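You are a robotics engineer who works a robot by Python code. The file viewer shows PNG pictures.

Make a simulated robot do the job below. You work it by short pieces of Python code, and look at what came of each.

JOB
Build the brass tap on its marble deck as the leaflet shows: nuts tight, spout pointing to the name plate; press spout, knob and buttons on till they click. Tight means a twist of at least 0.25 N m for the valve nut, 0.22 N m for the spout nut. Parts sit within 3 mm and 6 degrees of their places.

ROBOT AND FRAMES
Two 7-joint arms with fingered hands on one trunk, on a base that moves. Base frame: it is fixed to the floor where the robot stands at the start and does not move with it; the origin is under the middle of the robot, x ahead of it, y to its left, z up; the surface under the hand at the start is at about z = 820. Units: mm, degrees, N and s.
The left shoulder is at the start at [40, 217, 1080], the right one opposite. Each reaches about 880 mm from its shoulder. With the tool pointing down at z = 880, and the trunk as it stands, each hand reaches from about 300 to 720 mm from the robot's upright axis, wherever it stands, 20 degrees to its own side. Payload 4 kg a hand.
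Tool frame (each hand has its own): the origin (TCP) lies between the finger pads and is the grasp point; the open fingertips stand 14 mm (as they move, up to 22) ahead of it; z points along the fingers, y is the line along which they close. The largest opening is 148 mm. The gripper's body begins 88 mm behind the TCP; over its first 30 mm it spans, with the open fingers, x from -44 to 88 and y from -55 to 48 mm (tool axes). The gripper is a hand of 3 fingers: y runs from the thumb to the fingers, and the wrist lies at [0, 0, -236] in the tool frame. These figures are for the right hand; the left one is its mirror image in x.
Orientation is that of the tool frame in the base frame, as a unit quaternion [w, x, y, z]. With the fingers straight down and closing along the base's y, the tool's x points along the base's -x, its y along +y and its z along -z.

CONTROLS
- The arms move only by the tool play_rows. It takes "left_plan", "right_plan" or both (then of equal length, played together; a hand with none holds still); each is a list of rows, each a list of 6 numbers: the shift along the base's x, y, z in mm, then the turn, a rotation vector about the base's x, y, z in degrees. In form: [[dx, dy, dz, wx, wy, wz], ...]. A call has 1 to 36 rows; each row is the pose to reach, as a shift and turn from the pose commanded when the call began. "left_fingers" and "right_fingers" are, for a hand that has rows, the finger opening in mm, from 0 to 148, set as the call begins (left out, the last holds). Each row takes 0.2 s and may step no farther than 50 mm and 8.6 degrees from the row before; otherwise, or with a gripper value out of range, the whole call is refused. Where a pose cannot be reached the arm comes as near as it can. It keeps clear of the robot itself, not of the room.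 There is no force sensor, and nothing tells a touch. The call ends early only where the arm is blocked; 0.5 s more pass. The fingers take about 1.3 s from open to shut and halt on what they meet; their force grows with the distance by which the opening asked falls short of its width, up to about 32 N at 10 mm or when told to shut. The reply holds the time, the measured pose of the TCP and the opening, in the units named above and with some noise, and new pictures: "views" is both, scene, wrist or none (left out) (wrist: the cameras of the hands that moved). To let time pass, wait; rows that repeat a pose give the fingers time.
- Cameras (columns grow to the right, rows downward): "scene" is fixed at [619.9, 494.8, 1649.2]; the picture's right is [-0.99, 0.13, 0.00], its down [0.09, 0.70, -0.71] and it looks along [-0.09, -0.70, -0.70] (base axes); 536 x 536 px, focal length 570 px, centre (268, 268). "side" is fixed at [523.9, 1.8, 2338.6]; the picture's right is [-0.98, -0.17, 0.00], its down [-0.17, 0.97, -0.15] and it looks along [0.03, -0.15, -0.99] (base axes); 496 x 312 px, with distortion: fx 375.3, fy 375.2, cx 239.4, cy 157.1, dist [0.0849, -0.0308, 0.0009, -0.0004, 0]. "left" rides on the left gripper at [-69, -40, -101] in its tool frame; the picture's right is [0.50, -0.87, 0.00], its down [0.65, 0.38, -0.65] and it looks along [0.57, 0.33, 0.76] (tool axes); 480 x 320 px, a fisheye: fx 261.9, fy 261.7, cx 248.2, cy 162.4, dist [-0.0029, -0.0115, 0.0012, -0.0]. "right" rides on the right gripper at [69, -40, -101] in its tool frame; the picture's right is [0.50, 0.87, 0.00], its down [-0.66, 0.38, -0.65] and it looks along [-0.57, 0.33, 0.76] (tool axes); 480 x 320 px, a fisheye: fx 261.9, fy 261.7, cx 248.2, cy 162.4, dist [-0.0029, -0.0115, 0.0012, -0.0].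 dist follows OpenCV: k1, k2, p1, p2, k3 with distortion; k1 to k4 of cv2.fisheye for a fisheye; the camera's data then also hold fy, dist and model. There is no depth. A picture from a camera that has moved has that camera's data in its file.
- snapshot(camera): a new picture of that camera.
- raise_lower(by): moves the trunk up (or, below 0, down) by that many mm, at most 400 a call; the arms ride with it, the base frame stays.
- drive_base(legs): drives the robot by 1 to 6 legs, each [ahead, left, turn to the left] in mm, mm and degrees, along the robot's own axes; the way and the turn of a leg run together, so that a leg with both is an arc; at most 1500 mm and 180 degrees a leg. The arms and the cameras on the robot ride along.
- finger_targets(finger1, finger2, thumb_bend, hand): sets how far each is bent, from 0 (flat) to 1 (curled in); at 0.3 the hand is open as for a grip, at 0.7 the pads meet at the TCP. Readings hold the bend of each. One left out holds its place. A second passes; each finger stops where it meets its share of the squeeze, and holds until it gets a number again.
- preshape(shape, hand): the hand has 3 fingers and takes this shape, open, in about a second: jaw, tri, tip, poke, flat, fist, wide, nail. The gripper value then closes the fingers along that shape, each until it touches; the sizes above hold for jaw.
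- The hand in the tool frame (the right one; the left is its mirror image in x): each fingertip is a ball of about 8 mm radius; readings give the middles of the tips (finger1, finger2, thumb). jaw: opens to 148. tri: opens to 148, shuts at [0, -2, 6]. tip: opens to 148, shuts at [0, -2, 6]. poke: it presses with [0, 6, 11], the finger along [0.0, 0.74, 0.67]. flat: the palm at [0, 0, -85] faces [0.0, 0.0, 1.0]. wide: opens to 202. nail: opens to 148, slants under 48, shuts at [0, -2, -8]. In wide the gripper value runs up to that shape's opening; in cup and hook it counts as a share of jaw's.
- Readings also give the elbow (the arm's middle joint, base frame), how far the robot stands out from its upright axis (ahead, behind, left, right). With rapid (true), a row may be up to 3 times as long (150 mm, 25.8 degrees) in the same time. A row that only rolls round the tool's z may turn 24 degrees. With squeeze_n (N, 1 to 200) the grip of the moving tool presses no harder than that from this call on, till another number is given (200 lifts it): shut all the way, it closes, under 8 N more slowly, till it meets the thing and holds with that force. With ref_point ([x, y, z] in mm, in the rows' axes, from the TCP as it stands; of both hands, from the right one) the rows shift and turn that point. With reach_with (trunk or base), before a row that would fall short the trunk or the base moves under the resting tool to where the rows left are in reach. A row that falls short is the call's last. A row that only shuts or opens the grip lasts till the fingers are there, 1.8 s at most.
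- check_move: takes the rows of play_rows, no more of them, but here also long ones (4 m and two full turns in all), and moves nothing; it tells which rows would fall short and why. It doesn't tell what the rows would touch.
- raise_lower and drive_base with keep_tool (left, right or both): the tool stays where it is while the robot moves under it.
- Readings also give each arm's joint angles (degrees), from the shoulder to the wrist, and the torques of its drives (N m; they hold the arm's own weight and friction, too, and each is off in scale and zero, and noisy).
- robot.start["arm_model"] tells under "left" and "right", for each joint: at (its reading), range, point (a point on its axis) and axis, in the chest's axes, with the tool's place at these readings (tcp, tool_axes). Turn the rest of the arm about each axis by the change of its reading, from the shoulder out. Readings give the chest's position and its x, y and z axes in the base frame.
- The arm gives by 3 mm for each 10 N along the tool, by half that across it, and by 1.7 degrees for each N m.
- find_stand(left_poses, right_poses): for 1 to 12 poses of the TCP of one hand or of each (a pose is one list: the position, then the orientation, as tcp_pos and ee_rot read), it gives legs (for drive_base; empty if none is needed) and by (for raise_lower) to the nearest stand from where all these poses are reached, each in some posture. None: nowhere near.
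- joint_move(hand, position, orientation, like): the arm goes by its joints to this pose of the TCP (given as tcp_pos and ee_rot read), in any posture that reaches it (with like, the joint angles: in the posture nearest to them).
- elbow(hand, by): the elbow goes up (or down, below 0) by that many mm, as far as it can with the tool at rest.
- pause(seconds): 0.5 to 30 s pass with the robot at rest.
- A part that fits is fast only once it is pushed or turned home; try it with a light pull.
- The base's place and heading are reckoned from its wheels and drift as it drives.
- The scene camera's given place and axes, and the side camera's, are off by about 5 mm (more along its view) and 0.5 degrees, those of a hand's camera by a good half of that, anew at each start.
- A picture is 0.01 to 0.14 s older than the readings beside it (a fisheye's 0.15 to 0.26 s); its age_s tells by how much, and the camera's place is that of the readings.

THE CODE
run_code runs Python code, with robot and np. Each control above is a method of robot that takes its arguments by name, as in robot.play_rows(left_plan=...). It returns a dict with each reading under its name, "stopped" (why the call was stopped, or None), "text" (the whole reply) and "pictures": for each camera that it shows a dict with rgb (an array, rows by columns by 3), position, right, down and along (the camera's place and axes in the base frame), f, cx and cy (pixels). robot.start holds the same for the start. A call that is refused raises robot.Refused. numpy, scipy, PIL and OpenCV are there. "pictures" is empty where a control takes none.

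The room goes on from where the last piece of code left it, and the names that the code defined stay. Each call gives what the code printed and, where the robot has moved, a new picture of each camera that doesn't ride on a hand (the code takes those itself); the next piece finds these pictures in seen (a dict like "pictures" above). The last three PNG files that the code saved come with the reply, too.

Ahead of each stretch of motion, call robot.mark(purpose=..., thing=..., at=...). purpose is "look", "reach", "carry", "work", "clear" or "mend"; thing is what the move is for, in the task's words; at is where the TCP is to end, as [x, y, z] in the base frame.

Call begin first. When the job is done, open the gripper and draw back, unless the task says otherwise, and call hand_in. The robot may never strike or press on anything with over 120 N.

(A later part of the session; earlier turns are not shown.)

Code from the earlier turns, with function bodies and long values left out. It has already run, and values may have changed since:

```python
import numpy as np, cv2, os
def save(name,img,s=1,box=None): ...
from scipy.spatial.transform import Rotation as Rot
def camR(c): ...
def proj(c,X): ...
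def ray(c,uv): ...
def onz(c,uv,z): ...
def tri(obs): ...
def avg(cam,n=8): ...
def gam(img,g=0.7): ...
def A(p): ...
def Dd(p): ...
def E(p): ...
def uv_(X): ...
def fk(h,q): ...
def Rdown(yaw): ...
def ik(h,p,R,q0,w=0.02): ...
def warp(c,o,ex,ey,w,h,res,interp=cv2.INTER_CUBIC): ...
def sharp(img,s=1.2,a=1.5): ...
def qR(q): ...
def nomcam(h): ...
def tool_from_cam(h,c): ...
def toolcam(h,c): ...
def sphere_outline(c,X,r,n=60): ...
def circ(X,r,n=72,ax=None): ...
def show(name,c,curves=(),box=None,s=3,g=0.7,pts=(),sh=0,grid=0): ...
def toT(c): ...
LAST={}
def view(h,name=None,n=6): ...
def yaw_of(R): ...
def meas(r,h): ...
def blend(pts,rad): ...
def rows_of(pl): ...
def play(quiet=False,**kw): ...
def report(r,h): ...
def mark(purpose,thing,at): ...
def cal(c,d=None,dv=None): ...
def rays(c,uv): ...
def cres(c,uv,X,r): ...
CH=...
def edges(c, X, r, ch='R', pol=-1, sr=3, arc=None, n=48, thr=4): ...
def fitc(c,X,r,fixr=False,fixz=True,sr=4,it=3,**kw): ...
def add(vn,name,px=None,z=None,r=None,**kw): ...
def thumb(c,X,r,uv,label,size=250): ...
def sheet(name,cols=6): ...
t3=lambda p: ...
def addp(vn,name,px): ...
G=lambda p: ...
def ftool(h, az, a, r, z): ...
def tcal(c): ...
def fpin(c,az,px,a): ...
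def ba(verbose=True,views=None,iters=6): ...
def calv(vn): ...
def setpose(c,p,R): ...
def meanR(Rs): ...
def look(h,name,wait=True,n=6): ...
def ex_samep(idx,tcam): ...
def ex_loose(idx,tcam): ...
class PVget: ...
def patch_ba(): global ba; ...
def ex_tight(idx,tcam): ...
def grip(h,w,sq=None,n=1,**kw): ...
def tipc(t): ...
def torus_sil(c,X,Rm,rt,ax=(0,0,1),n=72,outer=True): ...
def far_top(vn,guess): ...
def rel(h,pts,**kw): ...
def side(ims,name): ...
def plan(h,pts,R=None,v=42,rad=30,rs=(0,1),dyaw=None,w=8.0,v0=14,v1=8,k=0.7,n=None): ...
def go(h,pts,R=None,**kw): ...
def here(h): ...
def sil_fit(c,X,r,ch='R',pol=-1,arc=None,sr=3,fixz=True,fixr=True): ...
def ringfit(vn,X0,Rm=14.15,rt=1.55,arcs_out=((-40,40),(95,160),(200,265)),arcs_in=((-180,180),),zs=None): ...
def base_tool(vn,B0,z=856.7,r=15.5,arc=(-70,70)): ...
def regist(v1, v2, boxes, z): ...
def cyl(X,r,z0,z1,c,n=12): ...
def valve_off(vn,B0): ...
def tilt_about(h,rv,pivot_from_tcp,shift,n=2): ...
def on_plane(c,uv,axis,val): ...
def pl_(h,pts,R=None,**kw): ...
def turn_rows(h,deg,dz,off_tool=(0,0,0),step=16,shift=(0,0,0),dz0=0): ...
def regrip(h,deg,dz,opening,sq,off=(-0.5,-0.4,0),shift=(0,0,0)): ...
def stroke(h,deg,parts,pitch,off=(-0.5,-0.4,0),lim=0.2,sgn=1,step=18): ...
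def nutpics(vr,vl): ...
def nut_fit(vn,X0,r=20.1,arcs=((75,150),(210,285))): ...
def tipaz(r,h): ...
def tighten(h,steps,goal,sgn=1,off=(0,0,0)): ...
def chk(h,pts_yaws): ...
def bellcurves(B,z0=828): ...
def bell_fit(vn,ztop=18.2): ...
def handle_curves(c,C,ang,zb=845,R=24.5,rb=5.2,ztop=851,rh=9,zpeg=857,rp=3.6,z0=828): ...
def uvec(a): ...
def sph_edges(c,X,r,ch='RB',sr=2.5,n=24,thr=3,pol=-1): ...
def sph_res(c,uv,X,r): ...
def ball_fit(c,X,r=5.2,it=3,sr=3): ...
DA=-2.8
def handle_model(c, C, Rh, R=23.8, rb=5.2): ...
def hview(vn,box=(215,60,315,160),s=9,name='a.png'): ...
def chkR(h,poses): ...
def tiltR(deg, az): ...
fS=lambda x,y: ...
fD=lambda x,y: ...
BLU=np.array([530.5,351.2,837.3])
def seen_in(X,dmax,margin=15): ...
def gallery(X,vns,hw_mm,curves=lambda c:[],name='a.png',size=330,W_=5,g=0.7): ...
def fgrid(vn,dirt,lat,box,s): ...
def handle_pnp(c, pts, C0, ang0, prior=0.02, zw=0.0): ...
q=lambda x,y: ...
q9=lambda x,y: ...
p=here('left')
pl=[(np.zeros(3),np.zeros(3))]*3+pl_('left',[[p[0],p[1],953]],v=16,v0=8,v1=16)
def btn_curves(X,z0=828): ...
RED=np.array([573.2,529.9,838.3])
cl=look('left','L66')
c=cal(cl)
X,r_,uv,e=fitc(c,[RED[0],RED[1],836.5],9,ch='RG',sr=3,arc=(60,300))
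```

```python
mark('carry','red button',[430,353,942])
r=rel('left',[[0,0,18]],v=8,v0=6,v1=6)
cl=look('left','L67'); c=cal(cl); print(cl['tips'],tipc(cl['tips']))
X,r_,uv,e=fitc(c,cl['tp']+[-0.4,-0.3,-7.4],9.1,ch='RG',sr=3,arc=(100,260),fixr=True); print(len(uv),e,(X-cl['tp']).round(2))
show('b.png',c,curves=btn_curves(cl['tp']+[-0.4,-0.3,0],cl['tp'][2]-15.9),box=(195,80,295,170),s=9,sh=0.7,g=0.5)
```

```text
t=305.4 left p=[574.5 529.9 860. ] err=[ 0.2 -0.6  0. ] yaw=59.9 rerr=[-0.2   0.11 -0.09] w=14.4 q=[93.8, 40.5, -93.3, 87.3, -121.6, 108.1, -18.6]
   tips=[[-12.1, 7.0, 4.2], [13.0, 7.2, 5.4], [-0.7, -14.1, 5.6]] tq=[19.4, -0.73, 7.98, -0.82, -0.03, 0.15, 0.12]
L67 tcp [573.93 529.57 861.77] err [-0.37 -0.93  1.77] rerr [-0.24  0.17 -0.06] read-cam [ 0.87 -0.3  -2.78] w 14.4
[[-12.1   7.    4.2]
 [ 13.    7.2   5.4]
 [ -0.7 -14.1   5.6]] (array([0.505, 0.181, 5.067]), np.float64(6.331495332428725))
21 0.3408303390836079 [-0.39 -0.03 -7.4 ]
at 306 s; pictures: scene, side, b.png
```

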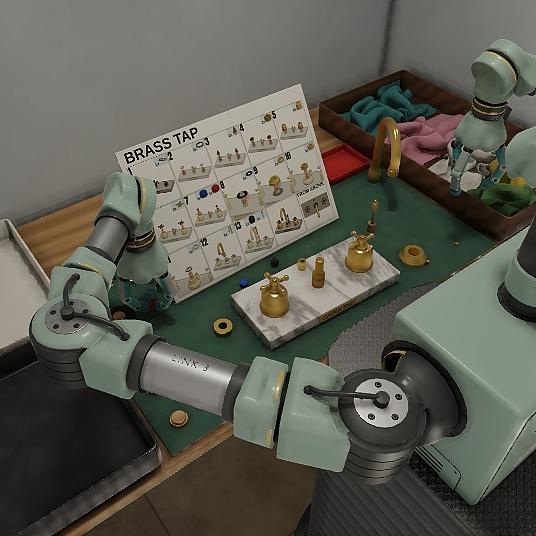

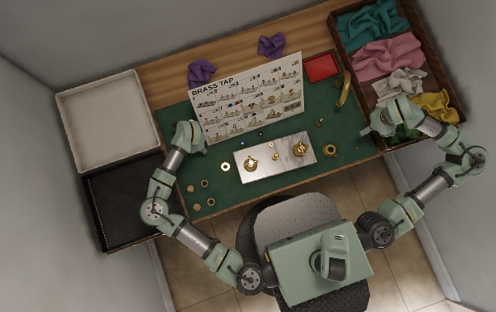

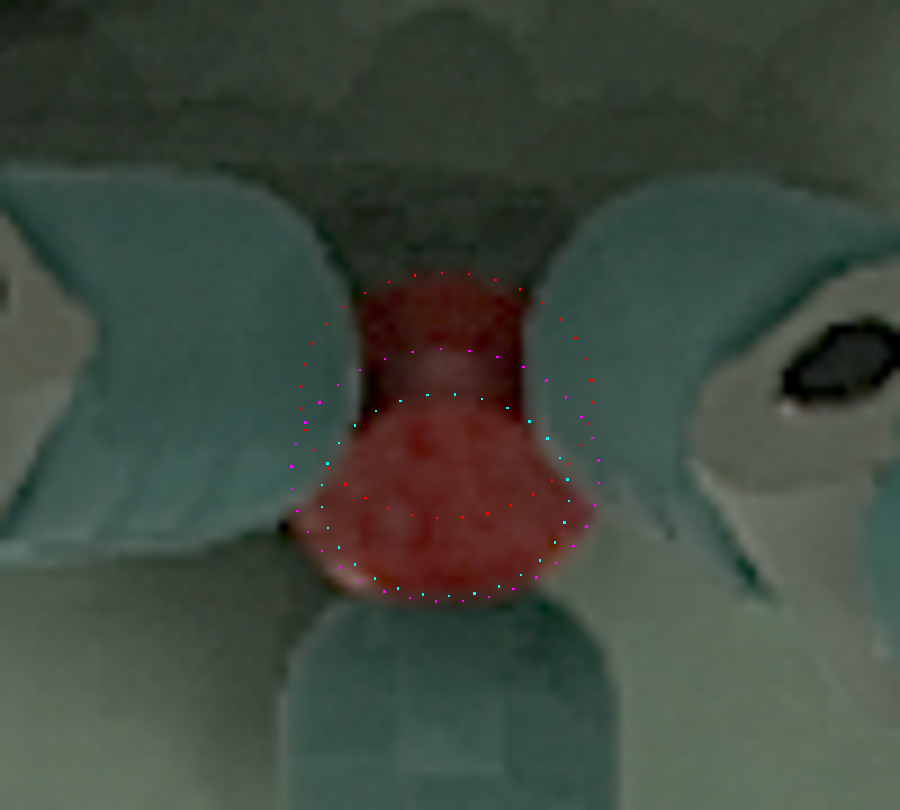

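```python
HL=np.array([430.2,352.6,921.3]); HR=np.array([421.0,149.9,921.5])
p=here('left')
r=go('left',[[p[0]-3,p[1],905],[500,460,970],[HL[0]+0.2,HL[1]+0.5,978],[HL[0]+0.2,HL[1]+0.5,966]],R=Rdown(90),rs=(0.15,0.85),v=42,v0=12,v1=7,rad=30,squeeze_n=2.5)
cl=look('left','L68'); c=cal(cl); tp=cl['tp']; print(cl['tips'],tipc(cl['tips']))
ob=cl['tR']@np.array([0.5,0.18,0])
I3=Rot.from_euler('z',DA,degrees=True).as_matrix()
show('b.png',c,curves=btn_curves(tp+ob,tp[2]-15.9)+handle_model(c,HL,I3)[:3],box=(190,55,300,170),s=9,sh=0.7,g=0.6)
for k in range(4):
    b=HL+23.8*uvec(DA+90*k); X,n_,e=ball_fit(c,b); print(k,(X-b).round(2),n_,round(e,2))
```

```text
t=308.2 left p=[429.4 352.8 966.3] err=[-0.3 -1.9  1.1] yaw=90.2 rerr=[ 0.11 -0.03  0.16] w=13.6 q=[98.2, 24.9, -77.1, 114.0, -121.9, 127.5, 45.4]
   tips=[[-13.3, 8.1, 6.6], [13.0, 8.3, 6.0], [-0.7, -14.1, 5.6]] tq=[16.51, -0.49, 7.73, -1.16, -0.07, 0.01, 0.18]
L68 tcp [429.8 351.6 967.2] err [ 0.1 -3.1  2. ] rerr [ 0.17 -0.03  0.01] read-cam [-1.01  1.02 -1.5 ] w 13.6
[[-13.3   8.1   6.6]
 [ 13.    8.3   6. ]
 [ -0.7 -14.1   5.6]] (array([-0.095,  0.919,  6.067]), np.float64(7.031457268807554))
0 [ 0.01 -0.02  0.  ] 14 0.17
1 [ 0.8  -0.23  0.  ] 10 0.35
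2 [0. 0. 0.] 0 9
3 [0. 0. 0.] 0 9
at 309 s; pictures: scene, side, b.png
```

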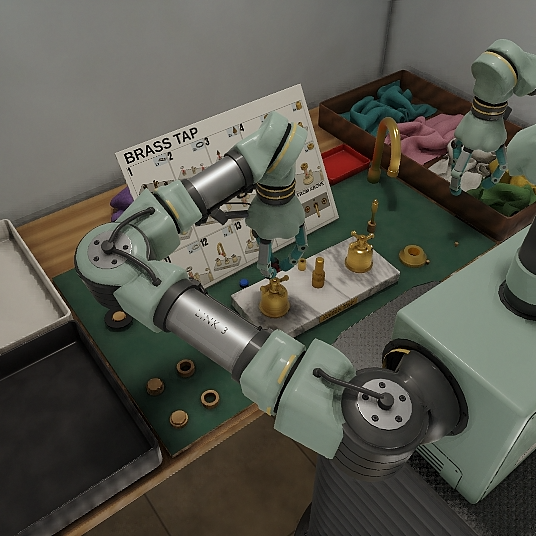

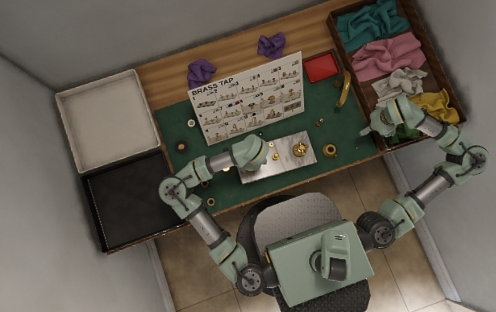

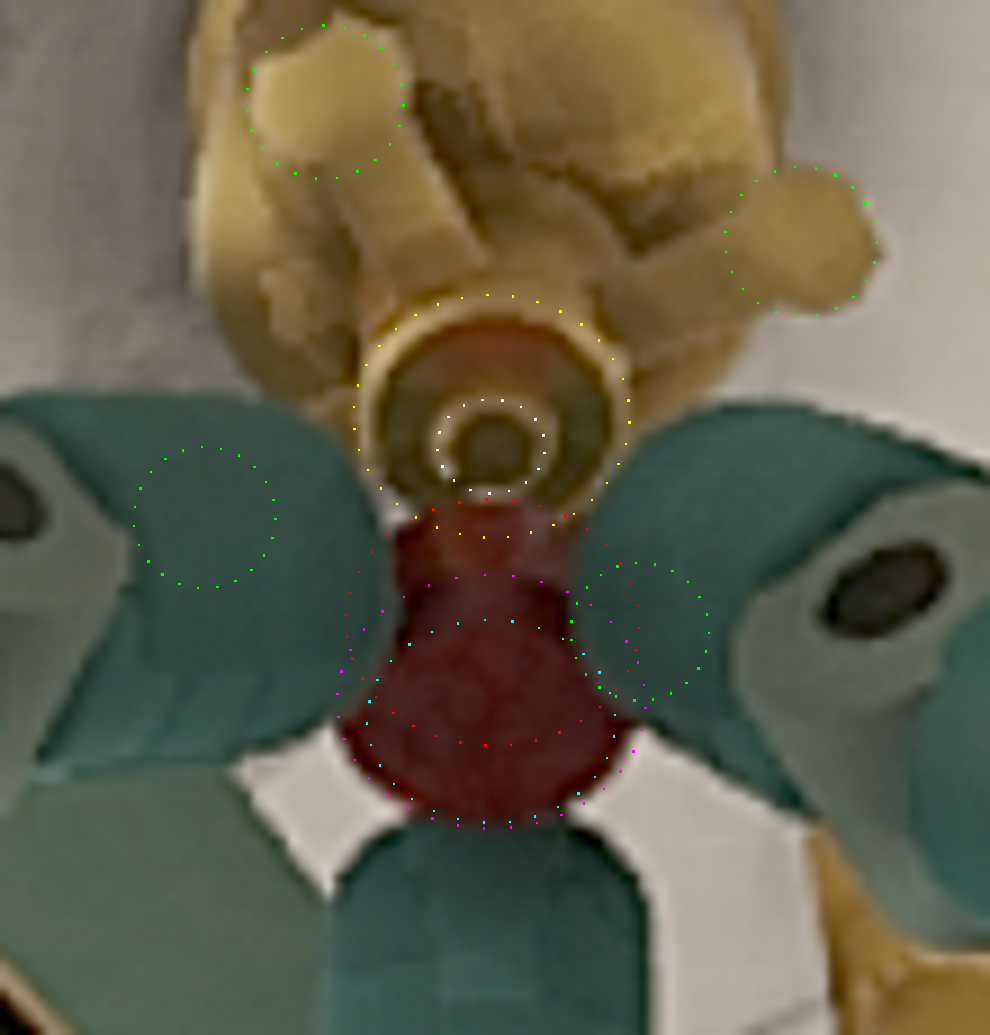

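```python
def peg_from_balls(vn,H,ks=(0,1),ang=DA):
    c=cal(vn); out=[]
    for k in ks:
        b=H+23.8*uvec(ang+90*k); X,n_,e=ball_fit(c,b); out.append((X-b)[:2]); print('  ball',k,(X-b).round(2),n_,round(e,2))
    return out
r=rel('left',[[0.6,0.9,-8],[0.6,0.9,-17.3]],v=7,v0=7,v1=3,rad=2)
cl=look('left','L69'); c=cal(cl); tp=cl['tp']
ob=cl['tR']@np.array([0.3,0.2,0]); print('button',(tp+ob).round(2))
peg_from_balls('L69',HL)
X,r_,uv,e=fitc(c,HL+[0,0,6],9.4,ch='R',sr=3,pol=-1,fixr=True,arc=(-70,70)); print('disc',X.round(2),len(uv),e)
X,r_,uv,e=fitc(cal('L68'),HL+[0,0,6],9.4,ch='R',sr=3,pol=-1,fixr=True,arc=(-70,70)); print('disc68',X.round(2),len(uv),e)
show('b.png',c,curves=btn_curves(tp+ob,tp[2]-15.9)+handle_model(c,HL,I3)[:3],box=(190,55,300,170),s=9,sh=0.7,g=0.6)
```

```text
t=309.9 left p=[430.4 354.8 949.5] err=[ 0.1 -0.8  1.6] yaw=90.0 rerr=[ 0.11 -0.03  0.05] w=13.6 q=[96.1, 25.5, -78.0, 115.1, -123.3, 125.9, 46.2]
   tips=[[-13.3, 8.1, 6.6], [13.0, 8.3, 6.0], [-0.7, -14.1, 5.6]] tq=[16.55, 0.53, 7.78, -0.9, -0.12, 0.06, 0.2]
L69 tcp [430.17 353.79 948.57] err [-0.13 -1.81  0.67] rerr [0.11 0.05 0.03] read-cam [-0.62  0.82  1.54] w 13.6
button [429.97 353.49 948.57]
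  ball 0 [-0.04 -0.23  0.  ] 9 0.11
  ball 1 [ 0.48 -0.76  0.  ] 9 0.29
disc [432.11 353.58 927.3 ] 12 0.2261668380590858
disc68 [430.83 352.94 927.3 ] 18 0.4242863505730364
at 310 s; pictures: scene, side, b.png
```

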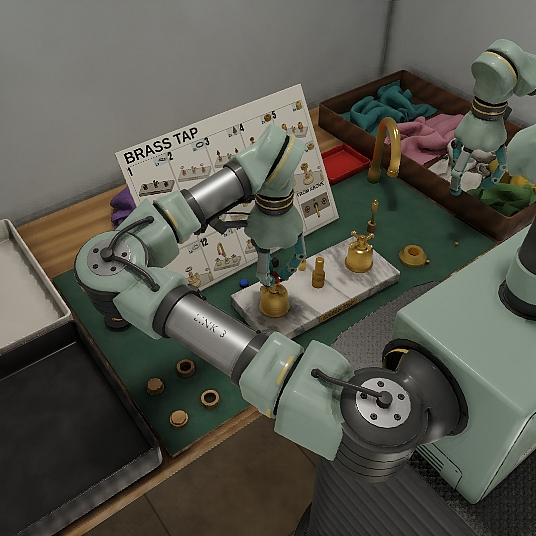

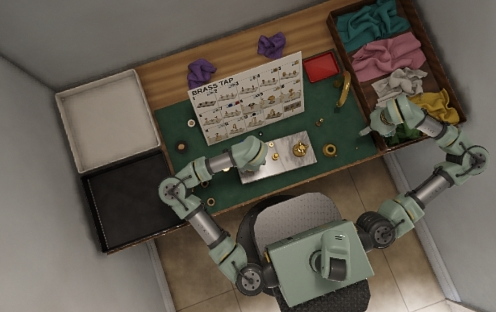

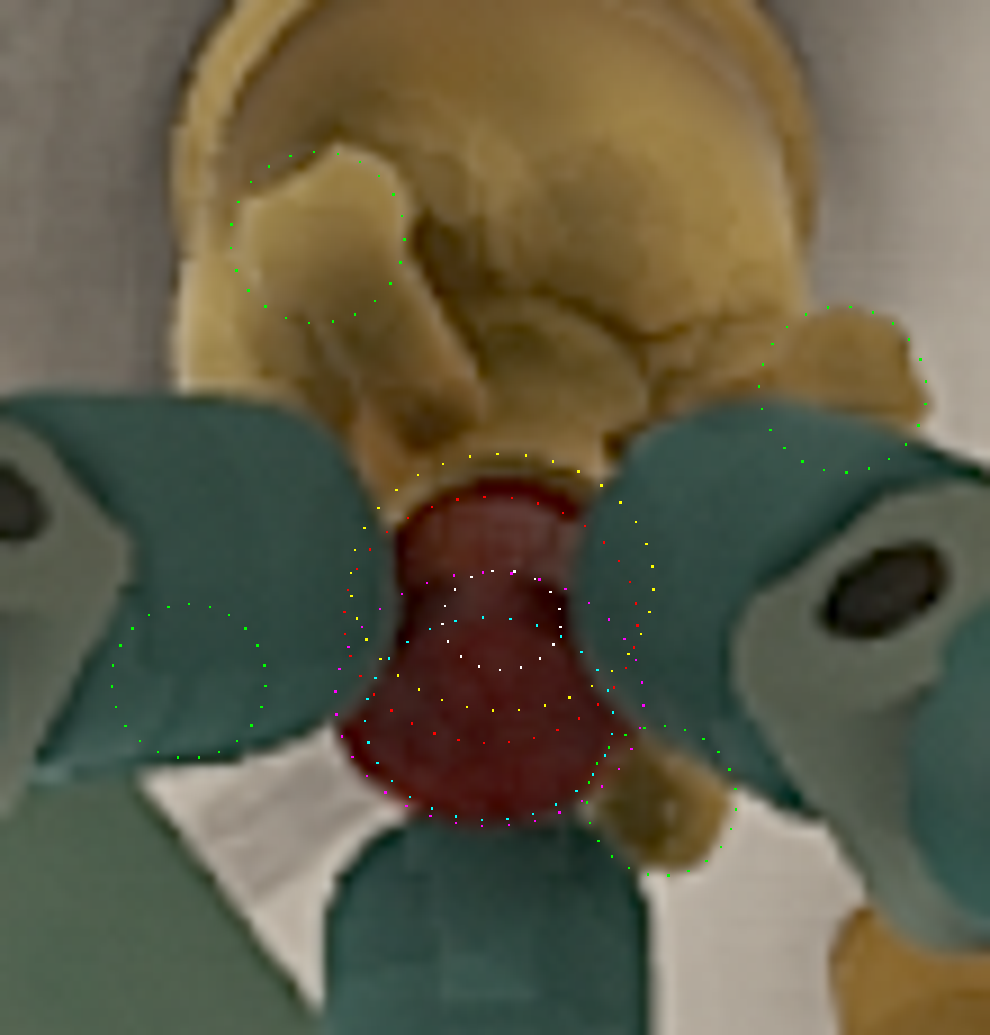

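```python
r=rel('left',[[0.15,-1.3,-0.3]],v=3,v0=3,v1=3)
cl=look('left','L70'); c=cal(cl); tp=cl['tp']
ob=cl['tR']@np.array([0.3,0.2,0]); print('button',(tp+ob).round(2))
peg_from_balls('L70',HL,ks=(0,1,3)); peg_from_balls('L69',HL,ks=(0,1,3))
for vn in ('L68','L69','L70'):
    X2,r_,uv,e=fitc(cal(vn),[430,352.5,859.7],27.5,ch='RB',sr=4,arc=[(-80,-25),(25,80)],fixr=True,n=96); print(vn,'rim',X2.round(2),len(uv),round(e,2))
show('b.png',c,curves=btn_curves(tp+ob,tp[2]-15.9)+handle_model(c,HL,I3)[:3],box=(190,55,300,170),s=9,sh=0.7,g=0.6)
```

```text
t=310.7 left p=[429.8 354.8 949.5] err=[-0.7  0.5  1.9] yaw=90.0 rerr=[ 0.11 -0.03  0.05] w=13.6 q=[96.0, 25.5, -77.9, 115.2, -123.3, 125.9, 46.3]
   tips=[[-13.3, 8.1, 6.6], [13.0, 8.3, 6.0], [-0.7, -14.1, 5.6]] tq=[16.93, -0.47, 7.5, -1.58, -0.1, 0.04, 0.13]
L70 tcp [430.46 353.12 948.49] err [ 0.01 -1.18  0.89] rerr [0.15 0.04 0.05] read-cam [-0.38  0.19 -1.66] w 13.6
button [430.26 352.82 948.49]
  ball 0 [ 0.02 -0.38  0.  ] 10 0.11
  ball 1 [ 0.41 -0.84  0.  ] 5 0.43
  ball 3 [-0.11 -0.12  0.  ] 12 0.22
  ball 0 [-0.04 -0.23  0.  ] 9 0.11
  ball 1 [ 0.48 -0.76  0.  ] 9 0.29
  ball 3 [-0.18  0.08  0.  ] 13 0.07
L68 rim [429.55 353.09 859.7 ] 30 0.16
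L69 rim [429.34 352.78 859.7 ] 30 0.15
L70 rim [429.38 352.76 859.7 ] 30 0.18
at 311 s; pictures: scene, side, b.png
```

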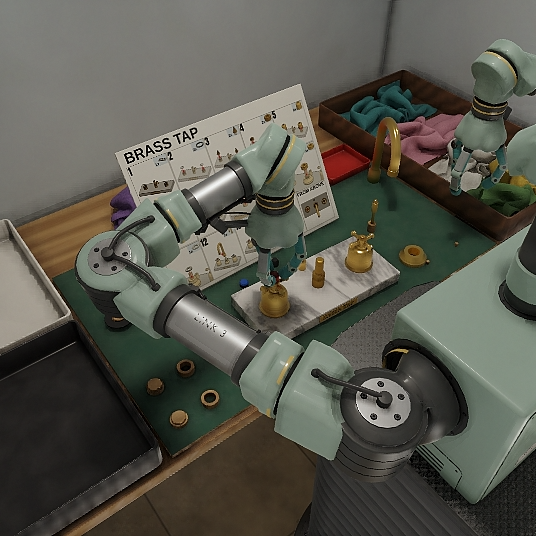

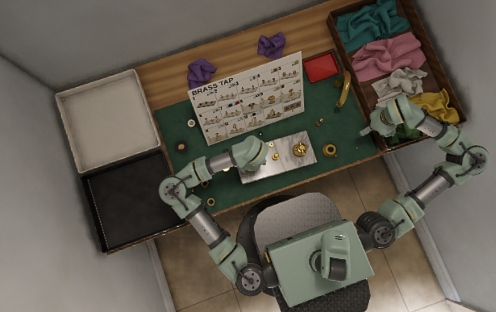

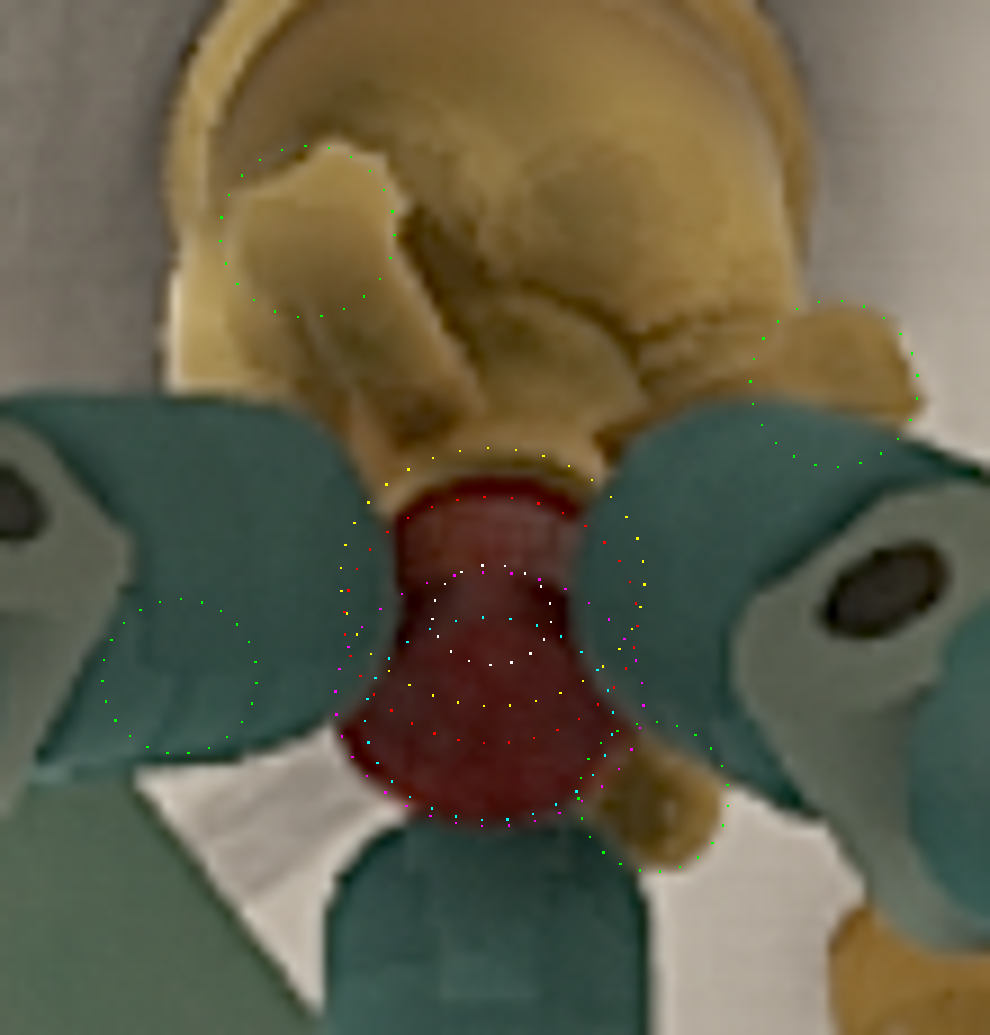

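```python
mark('work','red button',[430,352,942])
r=rel('left',[[0,-0.9,-0.5],[0,-0.9,-6.3]],v=2,v0=2,v1=2,rad=0.3)
cl=look('left','L71'); c=cal(cl); tp=cl['tp']; print(LAST['r']['left_joint torques'],cl['tips'])
ob=cl['tR']@np.array([0.3,0.2,0]); print('button',(tp+ob).round(2))
peg_from_balls('L71',HL,ks=(0,1,3))
show('b.png',c,curves=btn_curves(tp+ob,tp[2]-15.9)+handle_model(c,HL,I3)[:3],box=(190,55,300,170),s=9,sh=0.7,g=0.6)
```

```text
t=312.3 left p=[431.4 352.4 942. ] err=[ 1.  -1.   0.7] yaw=90.0 rerr=[ 0.11 -0.03  0.05] w=13.1 q=[95.3, 25.2, -78.3, 115.2, -123.8, 125.4, 46.8]
   tips=[[-13.3, 8.1, 6.6], [13.0, 8.3, 6.0], [-0.7, -14.1, 5.6]] tq=[16.15, -0.57, 7.05, -1.17, -0.27, -0.14, 0.21]
L71 tcp [431.31 351.35 942.17] err [ 0.86 -2.05  0.87] rerr [0.13 0.   0.06] read-cam [ 0.24  0.64 -0.45] w 13.1
[16.74, -0.27, 7.37, -1.38, -0.21, -0.06, 0.15] [[-13.3   8.1   6.6]
 [ 13.    8.3   6. ]
 [ -0.7 -14.1   5.6]]
button [431.11 351.05 942.17]
  ball 0 [ 0.65 -0.42  0.  ] 7 0.11
  ball 1 [ 0.8  -1.17  0.  ] 9 0.35
  ball 3 [0.7 0.5 0. ] 10 0.15
at 313 s; pictures: scene, side, b.png
```

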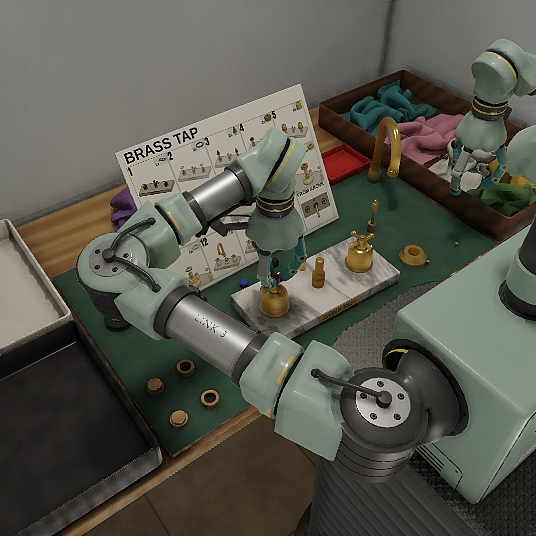

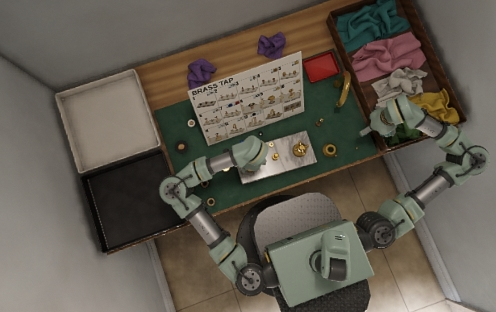

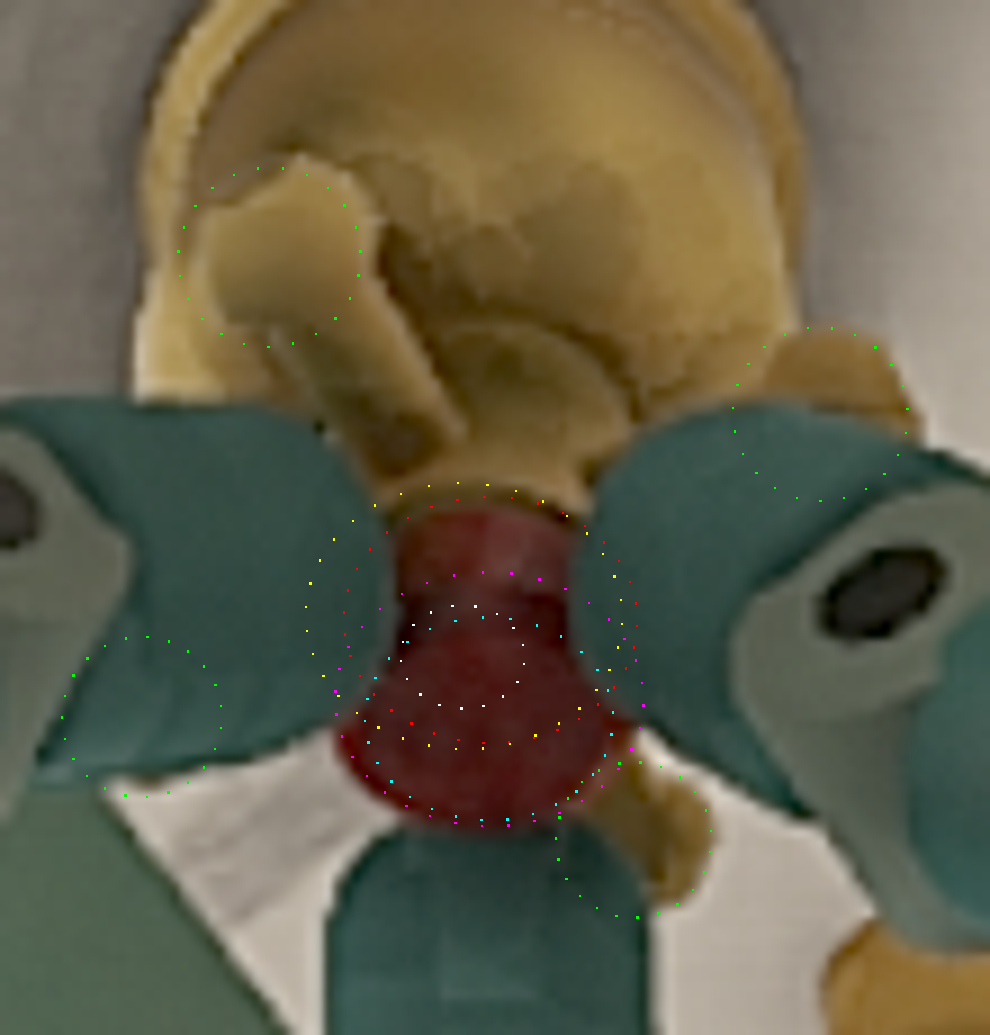

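```python
r=grip('left',0,9,quiet=True)
r=rel('left',[[-0.2,0.3,-5]],v=2,v0=2,v1=2)
cl=look('left','L72',wait=False); c=cal(cl); tp=cl['tp']; print(LAST['r']['left_joint torques'],cl['tips'])
peg_from_balls('L72',HL,ks=(0,1,3))
bx=(200,60,295,165)
side([show(None,cal(vn),box=bx,s=8,sh=0.7,g=0.6) for vn in ('L71','L72')],'b.png')
```

```text
t=314.4 left p=[431.6 351.9 940.9] err=[ 1.4 -1.8  4.6] yaw=90.0 rerr=[-0.   -0.    0.05] w=14.1 q=[94.5, 25.2, -77.3, 115.2, -125.0, 126.8, 46.0]
   tips=[[-12.6, 8.1, 5.5], [12.0, 8.1, 5.3], [0.5, -13.8, 5.5]] tq=[14.55, 0.11, 5.8, -1.27, -0.36, -0.08, 0.15]
L72 tcp [431.55 351.99 941.16] err [ 1.3  -1.71  4.86] rerr [0.01 0.05 0.06] read-cam [ 0.1  -0.97 -0.43] w 14.1
[14.55, 0.11, 5.8, -1.27, -0.36, -0.08, 0.15] [[-12.6   8.1   5.5]
 [ 12.    8.1   5.3]
 [  0.5 -13.8   5.5]]
  ball 0 [1.05 0.02 0.  ] 10 0.11
  ball 1 [ 1.25 -0.79  0.  ] 7 0.29
  ball 3 [0.91 0.33 0.  ] 12 0.18
at 314 s; pictures: scene, side, b.png
```

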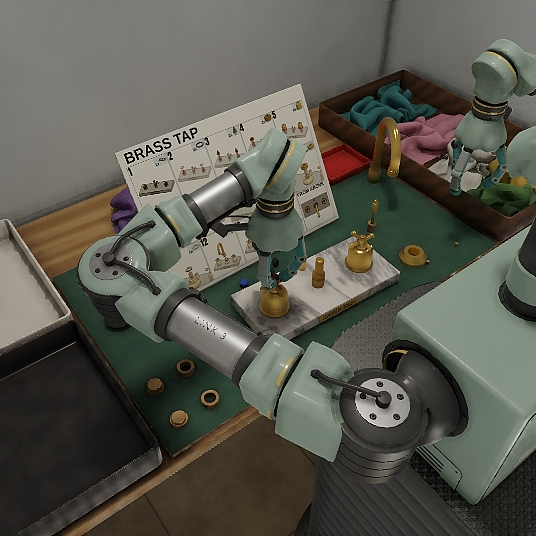

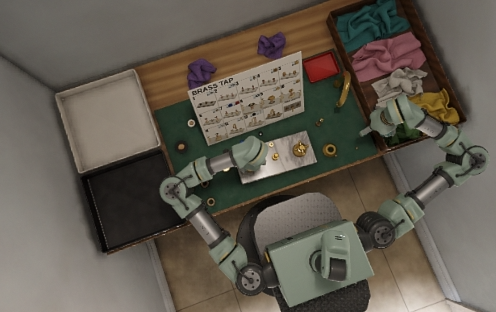

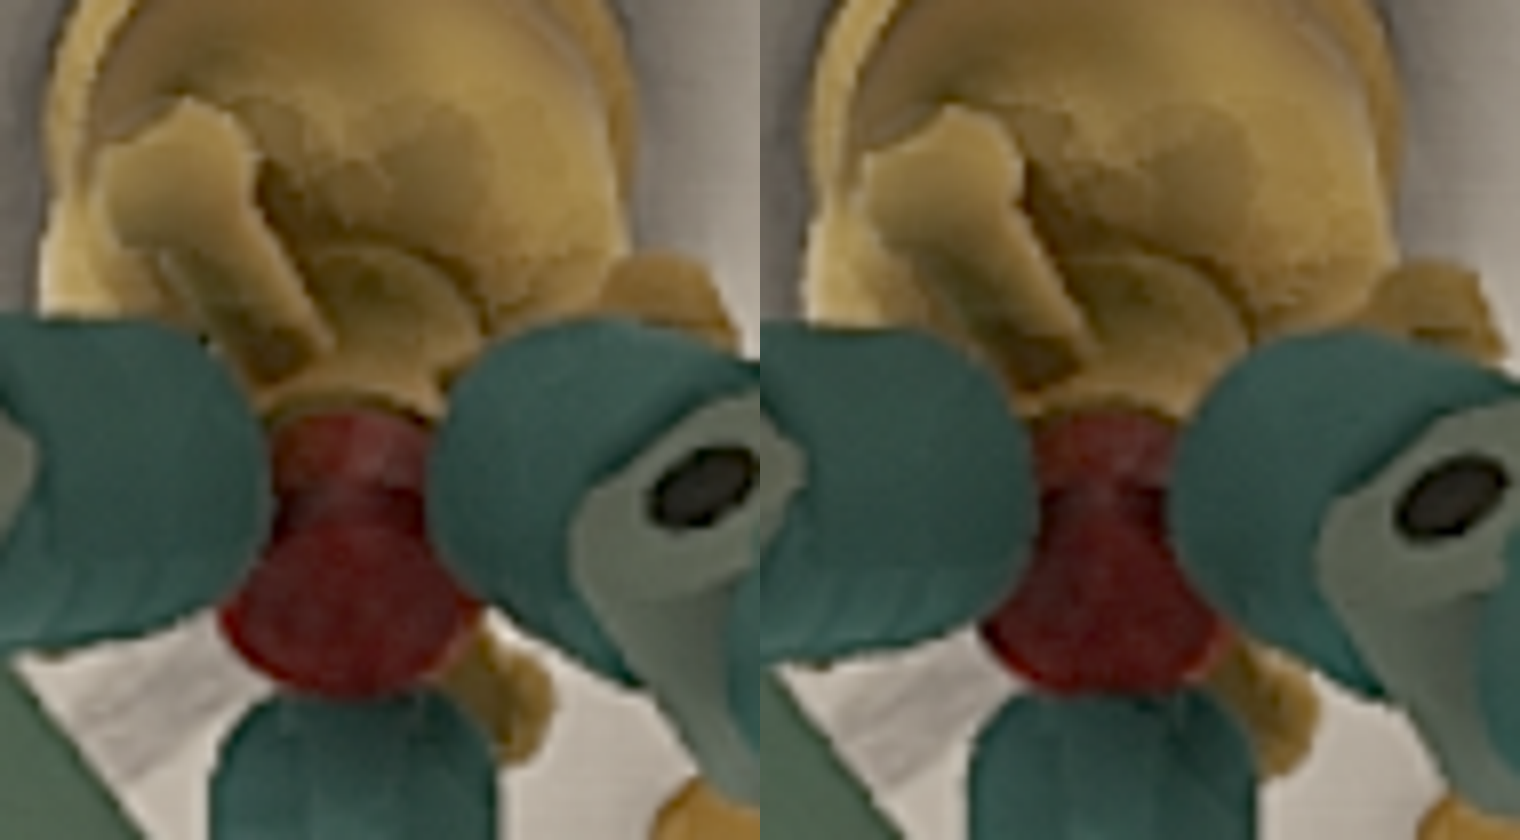

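```python
r=rel('left',[[-0.3,0.2,-4]],v=2,v0=2,v1=2,squeeze_n=12)
cl=look('left','L73'); print(LAST['r']['left_joint torques'],cl['tips'])
r=rel('left',[[0.3,-0.2,12.5]],v=5,v0=5,v1=2,squeeze_n=6)
cl=look('left','L74'); print(LAST['r']['left_joint torques'],cl['tips'])
peg_from_balls('L73',HL,ks=(0,1,3)); peg_from_balls('L74',HL,ks=(0,1,3))
side([show(None,cal(vn),box=bx,s=8,sh=0.7,g=0.6) for vn in ('L73','L74')],'b.png')
```

```text
t=315.1 left p=[430.6 352.6 939.2] err=[ 0.7 -1.3  6.9] yaw=90.0 rerr=[-0.03 -0.11  0.05] w=14.6 q=[94.3, 25.2, -77.3, 115.4, -125.2, 126.6, 46.2]
   tips=[[-12.6, 8.1, 5.5], [12.0, 8.1, 5.3], [0.5, -13.8, 5.5]] tq=[12.47, 0.84, 4.27, -0.55, -0.28, -0.04, 0.13]
L73 tcp [431.2  352.03 939.71] err [ 1.25 -1.87  7.41] rerr [ 0.   -0.16  0.08] read-cam [-0.88  0.25 -1.01] w 14.9
[12.45, 0.89, 3.85, -0.93, -0.32, 0.1, 0.15] [[-12.6   8.1   5.5]
 [ 12.    8.1   5.3]
 [  0.5 -13.8   5.5]]
t=316.8 left p=[430.2 353.9 944.3] err=[-0.1  0.2 -0.5] yaw=90.0 rerr=[0.14 0.08 0.05] w=12.8 q=[95.2, 25.3, -77.1, 115.3, -124.5, 127.1, 45.9]
   tips=[[-9.3, 6.2, 3.6], [9.4, 5.9, 3.3], [0.2, -10.7, 3.4]] tq=[17.13, -0.11, 6.88, -1.4, -0.12, 0.08, 0.13]
L74 tcp [430.36 352.65 945.9 ] err [ 0.11 -1.05  1.1 ] rerr [0.14 0.09 0.06] read-cam [ 0.09  0.81 -2.51] w 13.0
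[16.77, -0.18, 7.3, -1.23, -0.3, -0.04, 0.15] [[ -9.3   6.2   3.6]
 [  9.4   6.5   4.5]
 [ -0.2 -10.7   4.9]]
  ball 0 [ 0.43 -0.19  0.  ] 7 0.1
  ball 1 [ 1.04 -0.46  0.  ] 9 0.08
  ball 3 [0.58 0.16 0.  ] 10 0.14
  ball 0 [0.55 0.23 0.  ] 14 0.19
  ball 1 [ 1.2  -0.12  0.  ] 9 0.32
  ball 3 [0.07 0.1  0.  ] 0 9
at 317 s; pictures: scene, side, b.png
```

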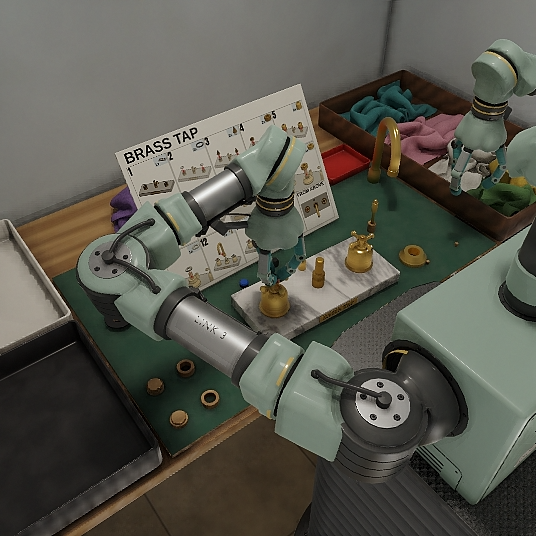

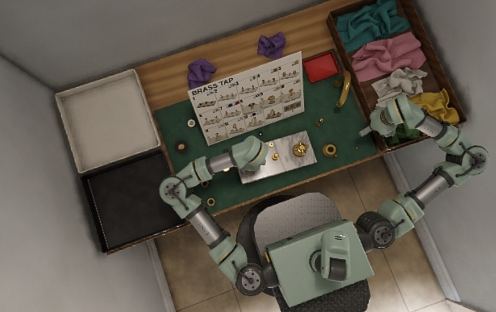

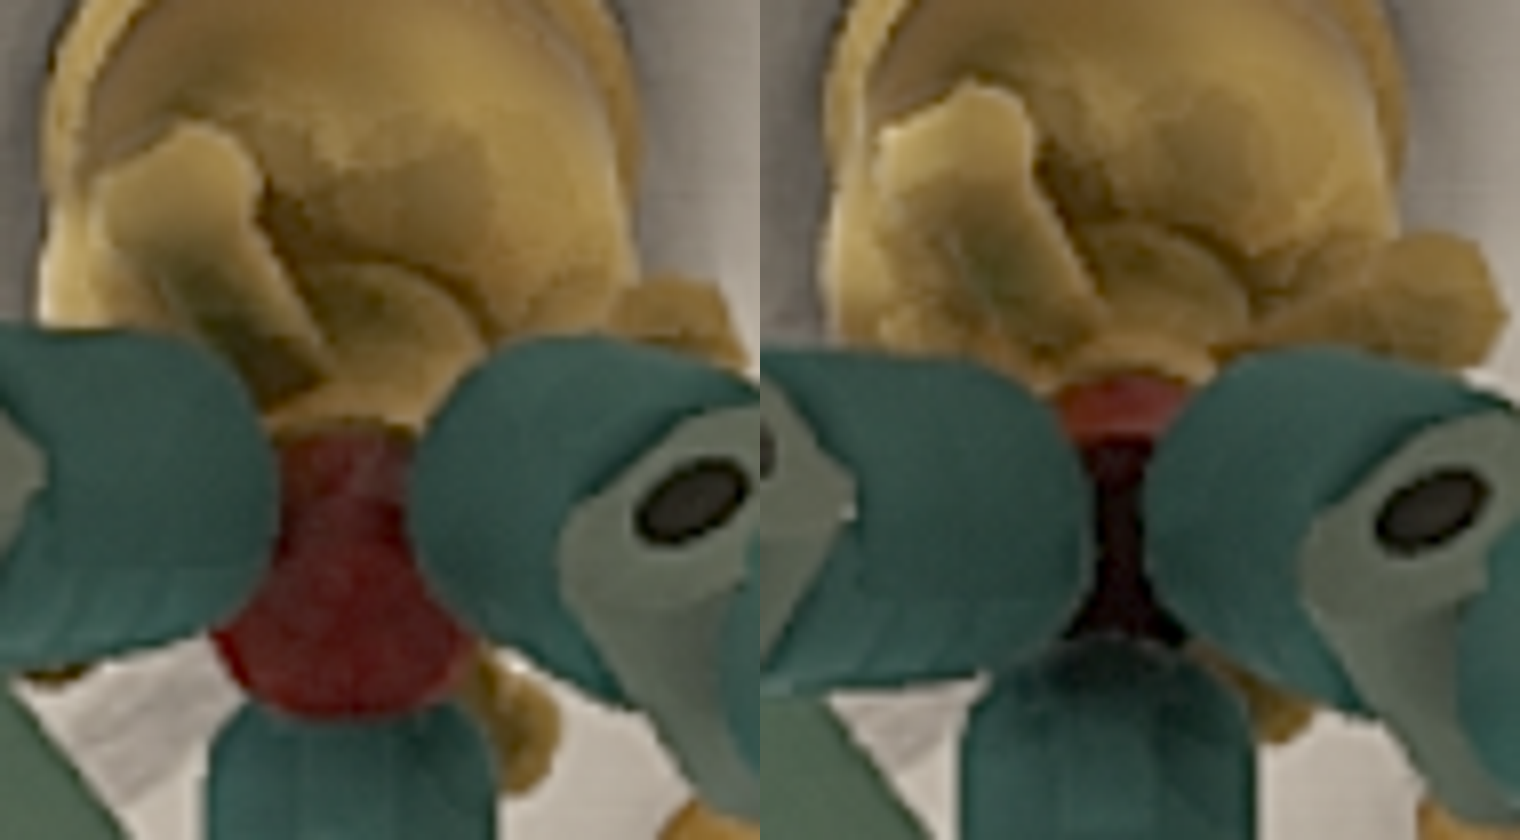

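```python
def leaf_pt(u,s): # point on leaflet plane model, s mm up the slope
    v0=562+(570.7-562)*(487-u)/420; return np.array([v0+s*0.515,u,834+s*0.857])
ims=[]
for vn in ('L46','L74','R32'):
    c=cal(vn); uv=proj(c,[560,351,840]); d=np.linalg.norm(c['position']-[560,351,840]); hw=int(75*262/d)
    cvs=[np.array([leaf_pt(u,0) for u in np.arange(290,420,5)]),np.array([leaf_pt(u,50) for u in np.arange(290,420,5)]),np.array([[502-(402-u)*0.0455,u,856.7] for u in np.arange(290,405,5)])]+btn_curves(BLU)[1:2]
    ims.append(show(None,c,curves=cvs,box=(uv[0]-hw,uv[1]-hw,uv[0]+hw,uv[1]+hw),s=300/hw,sh=0.7)); print(vn,int(uv[0]-hw),int(uv[1]-hw),300/hw)
side(ims,'a.png')
```

```text
L46 327 -45 3.0
L74 301 -75 3.658536585365854
R32 409 36 5.084745762711864
at 317 s; pictures: a.png
```

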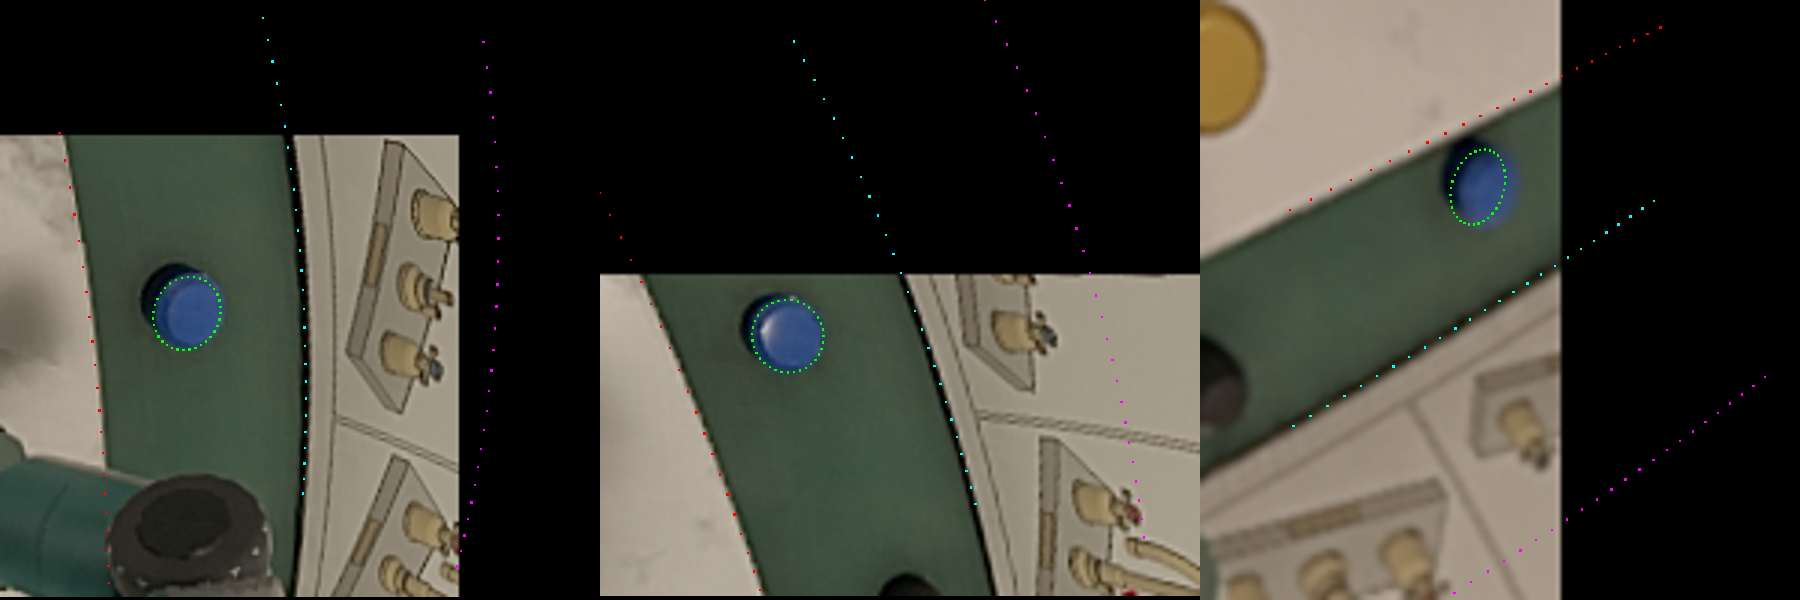

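```python
fA=lambda x,y:(327+x/3.0,-45+y/3.0); fB=lambda x,y:(301+(x-600)/3.6585,-75+y/3.6585); fC=lambda x,y:(409+(x-1200)/5.0847,36+y/5.0847)
cA,cB,cC=cal('L46'),cal('L74'),cal('R32')
for nm,obs in (('junction',[(cA,fA(335,419)),(cB,fB(975,413)),(cC,fC(1412,402))]),('corner13',[(cA,fA(393,456)),(cB,fB(1041,437)),(cC,fC(1440,479))]),('corner12',[(cA,fA(402,413)),(cB,fB(1034,392)),(cC,fC(1470,450))])):
    X,res=tri(obs); print(nm,X.round(1),res,'model v at this z',(leaf_pt(X[1],(X[2]-834)/0.857)[0]).round(1))
print(onz(cA,fA(309,350),834).round(1),onz(cB,fB(940,370),834).round(1))
print('deck edge',onz(cA,fA(95,320),856.7).round(1),onz(cB,fB(680,365),856.7).round(1))
for vn in ('L46','L74','L45'):
    X,r_,uv,e=fitc(cal(vn),[BLU[0],BLU[1],836.5],9,ch='BG',sr=3,arc=(60,300)); print(vn,X.round(1),round(r_,1),round(e,2))
```

```text
junction [568.6 318.5 843.2] [array([-0.19, -0.14]), array([0.25, 0.13]), array([ 0.04, -0.06])] model v at this z 571.0
corner13 [577.5 314.5 858.7] [array([0.1 , 0.34]), array([ 0.09, -0.22]), array([-0.07, -0.2 ])] model v at this z 580.4
corner12 [578.9 325.5 857. ] [array([-1.42,  0.01]), array([-0.49, -0.6 ]), array([0.35, 1.31])] model v at this z 579.2
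[566.4 333.7 834. ] [566.4 328.5 834. ]
deck edge [501.3 364.2 856.7] [500.7 360.9 856.7]
L46 [531.3 351.8 836.5] 9.0 0.09
L74 [530.5 351.4 836.5] 8.9 0.07
L45 [530.6 351.4 836.5] 9.0 0.1
at 317 s; pictures: none, as the robot has not moved
```

```python
BLU=np.array([530.8,351.5,838.3]); RBl=tiltR(1.5,0)@Rdown(-35)
mark('reach','blue button',[529.3,351.5,844])
p=here('left')
r=go('left',[[p[0],p[1],966],[500,352,962],[528.5,351.5,935],[529,351.5,870]],R=RBl,rs=(0.1,0.62),w=16,v=30,v0=10,v1=6,rad=18,f=19,rapid=True)
cl=look('left','L75'); c=cal(cl); tp=cl['tp']
X,r_,uv,e=fitc(c,[BLU[0],BLU[1],836.5],9,ch='BG',sr=3,arc=(-60,60),fixr=True); print(X.round(2),len(uv),e,(X-tp).round(2))
show('a.png',c,curves=btn_curves(BLU)+[np.array([[567.9-(u-351)*0.0207+0.58*(z-843.2),u,z] for u in np.arange(290,420,5) for z in (838,852)]),np.array([[500.3-(351-u)*0.0455,u,856.7] for u in np.arange(290,405,5)])],s=2.5)
```

```text
t=320.6 left p=[529.7 353.2 870.4] err=[1.4 0.1 1.2] yaw=-34.8 rerr=[0.19 0.13 0.15] w=19.1 q=[99.2, 22.2, -98.9, 96.0, -114.6, 100.4, -83.5]
   tips=[[-15.5, 8.3, 6.4], [14.6, 9.1, 5.9], [0.2, -16.9, 6.1]] tq=[18.75, 0.7, 8.02, -0.85, -0.13, -0.04, 0.2]
L75 tcp [530.19 353.   870.15] err [ 1.89 -0.1   0.95] rerr [0.23 0.15 0.27] read-cam [-0.27 -0.81 -0.09] w 19.1
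[530.8 351.5 836.5] 0 9 [  0.61  -1.5  -33.65]
at 321 s; pictures: scene, side, a.png
```

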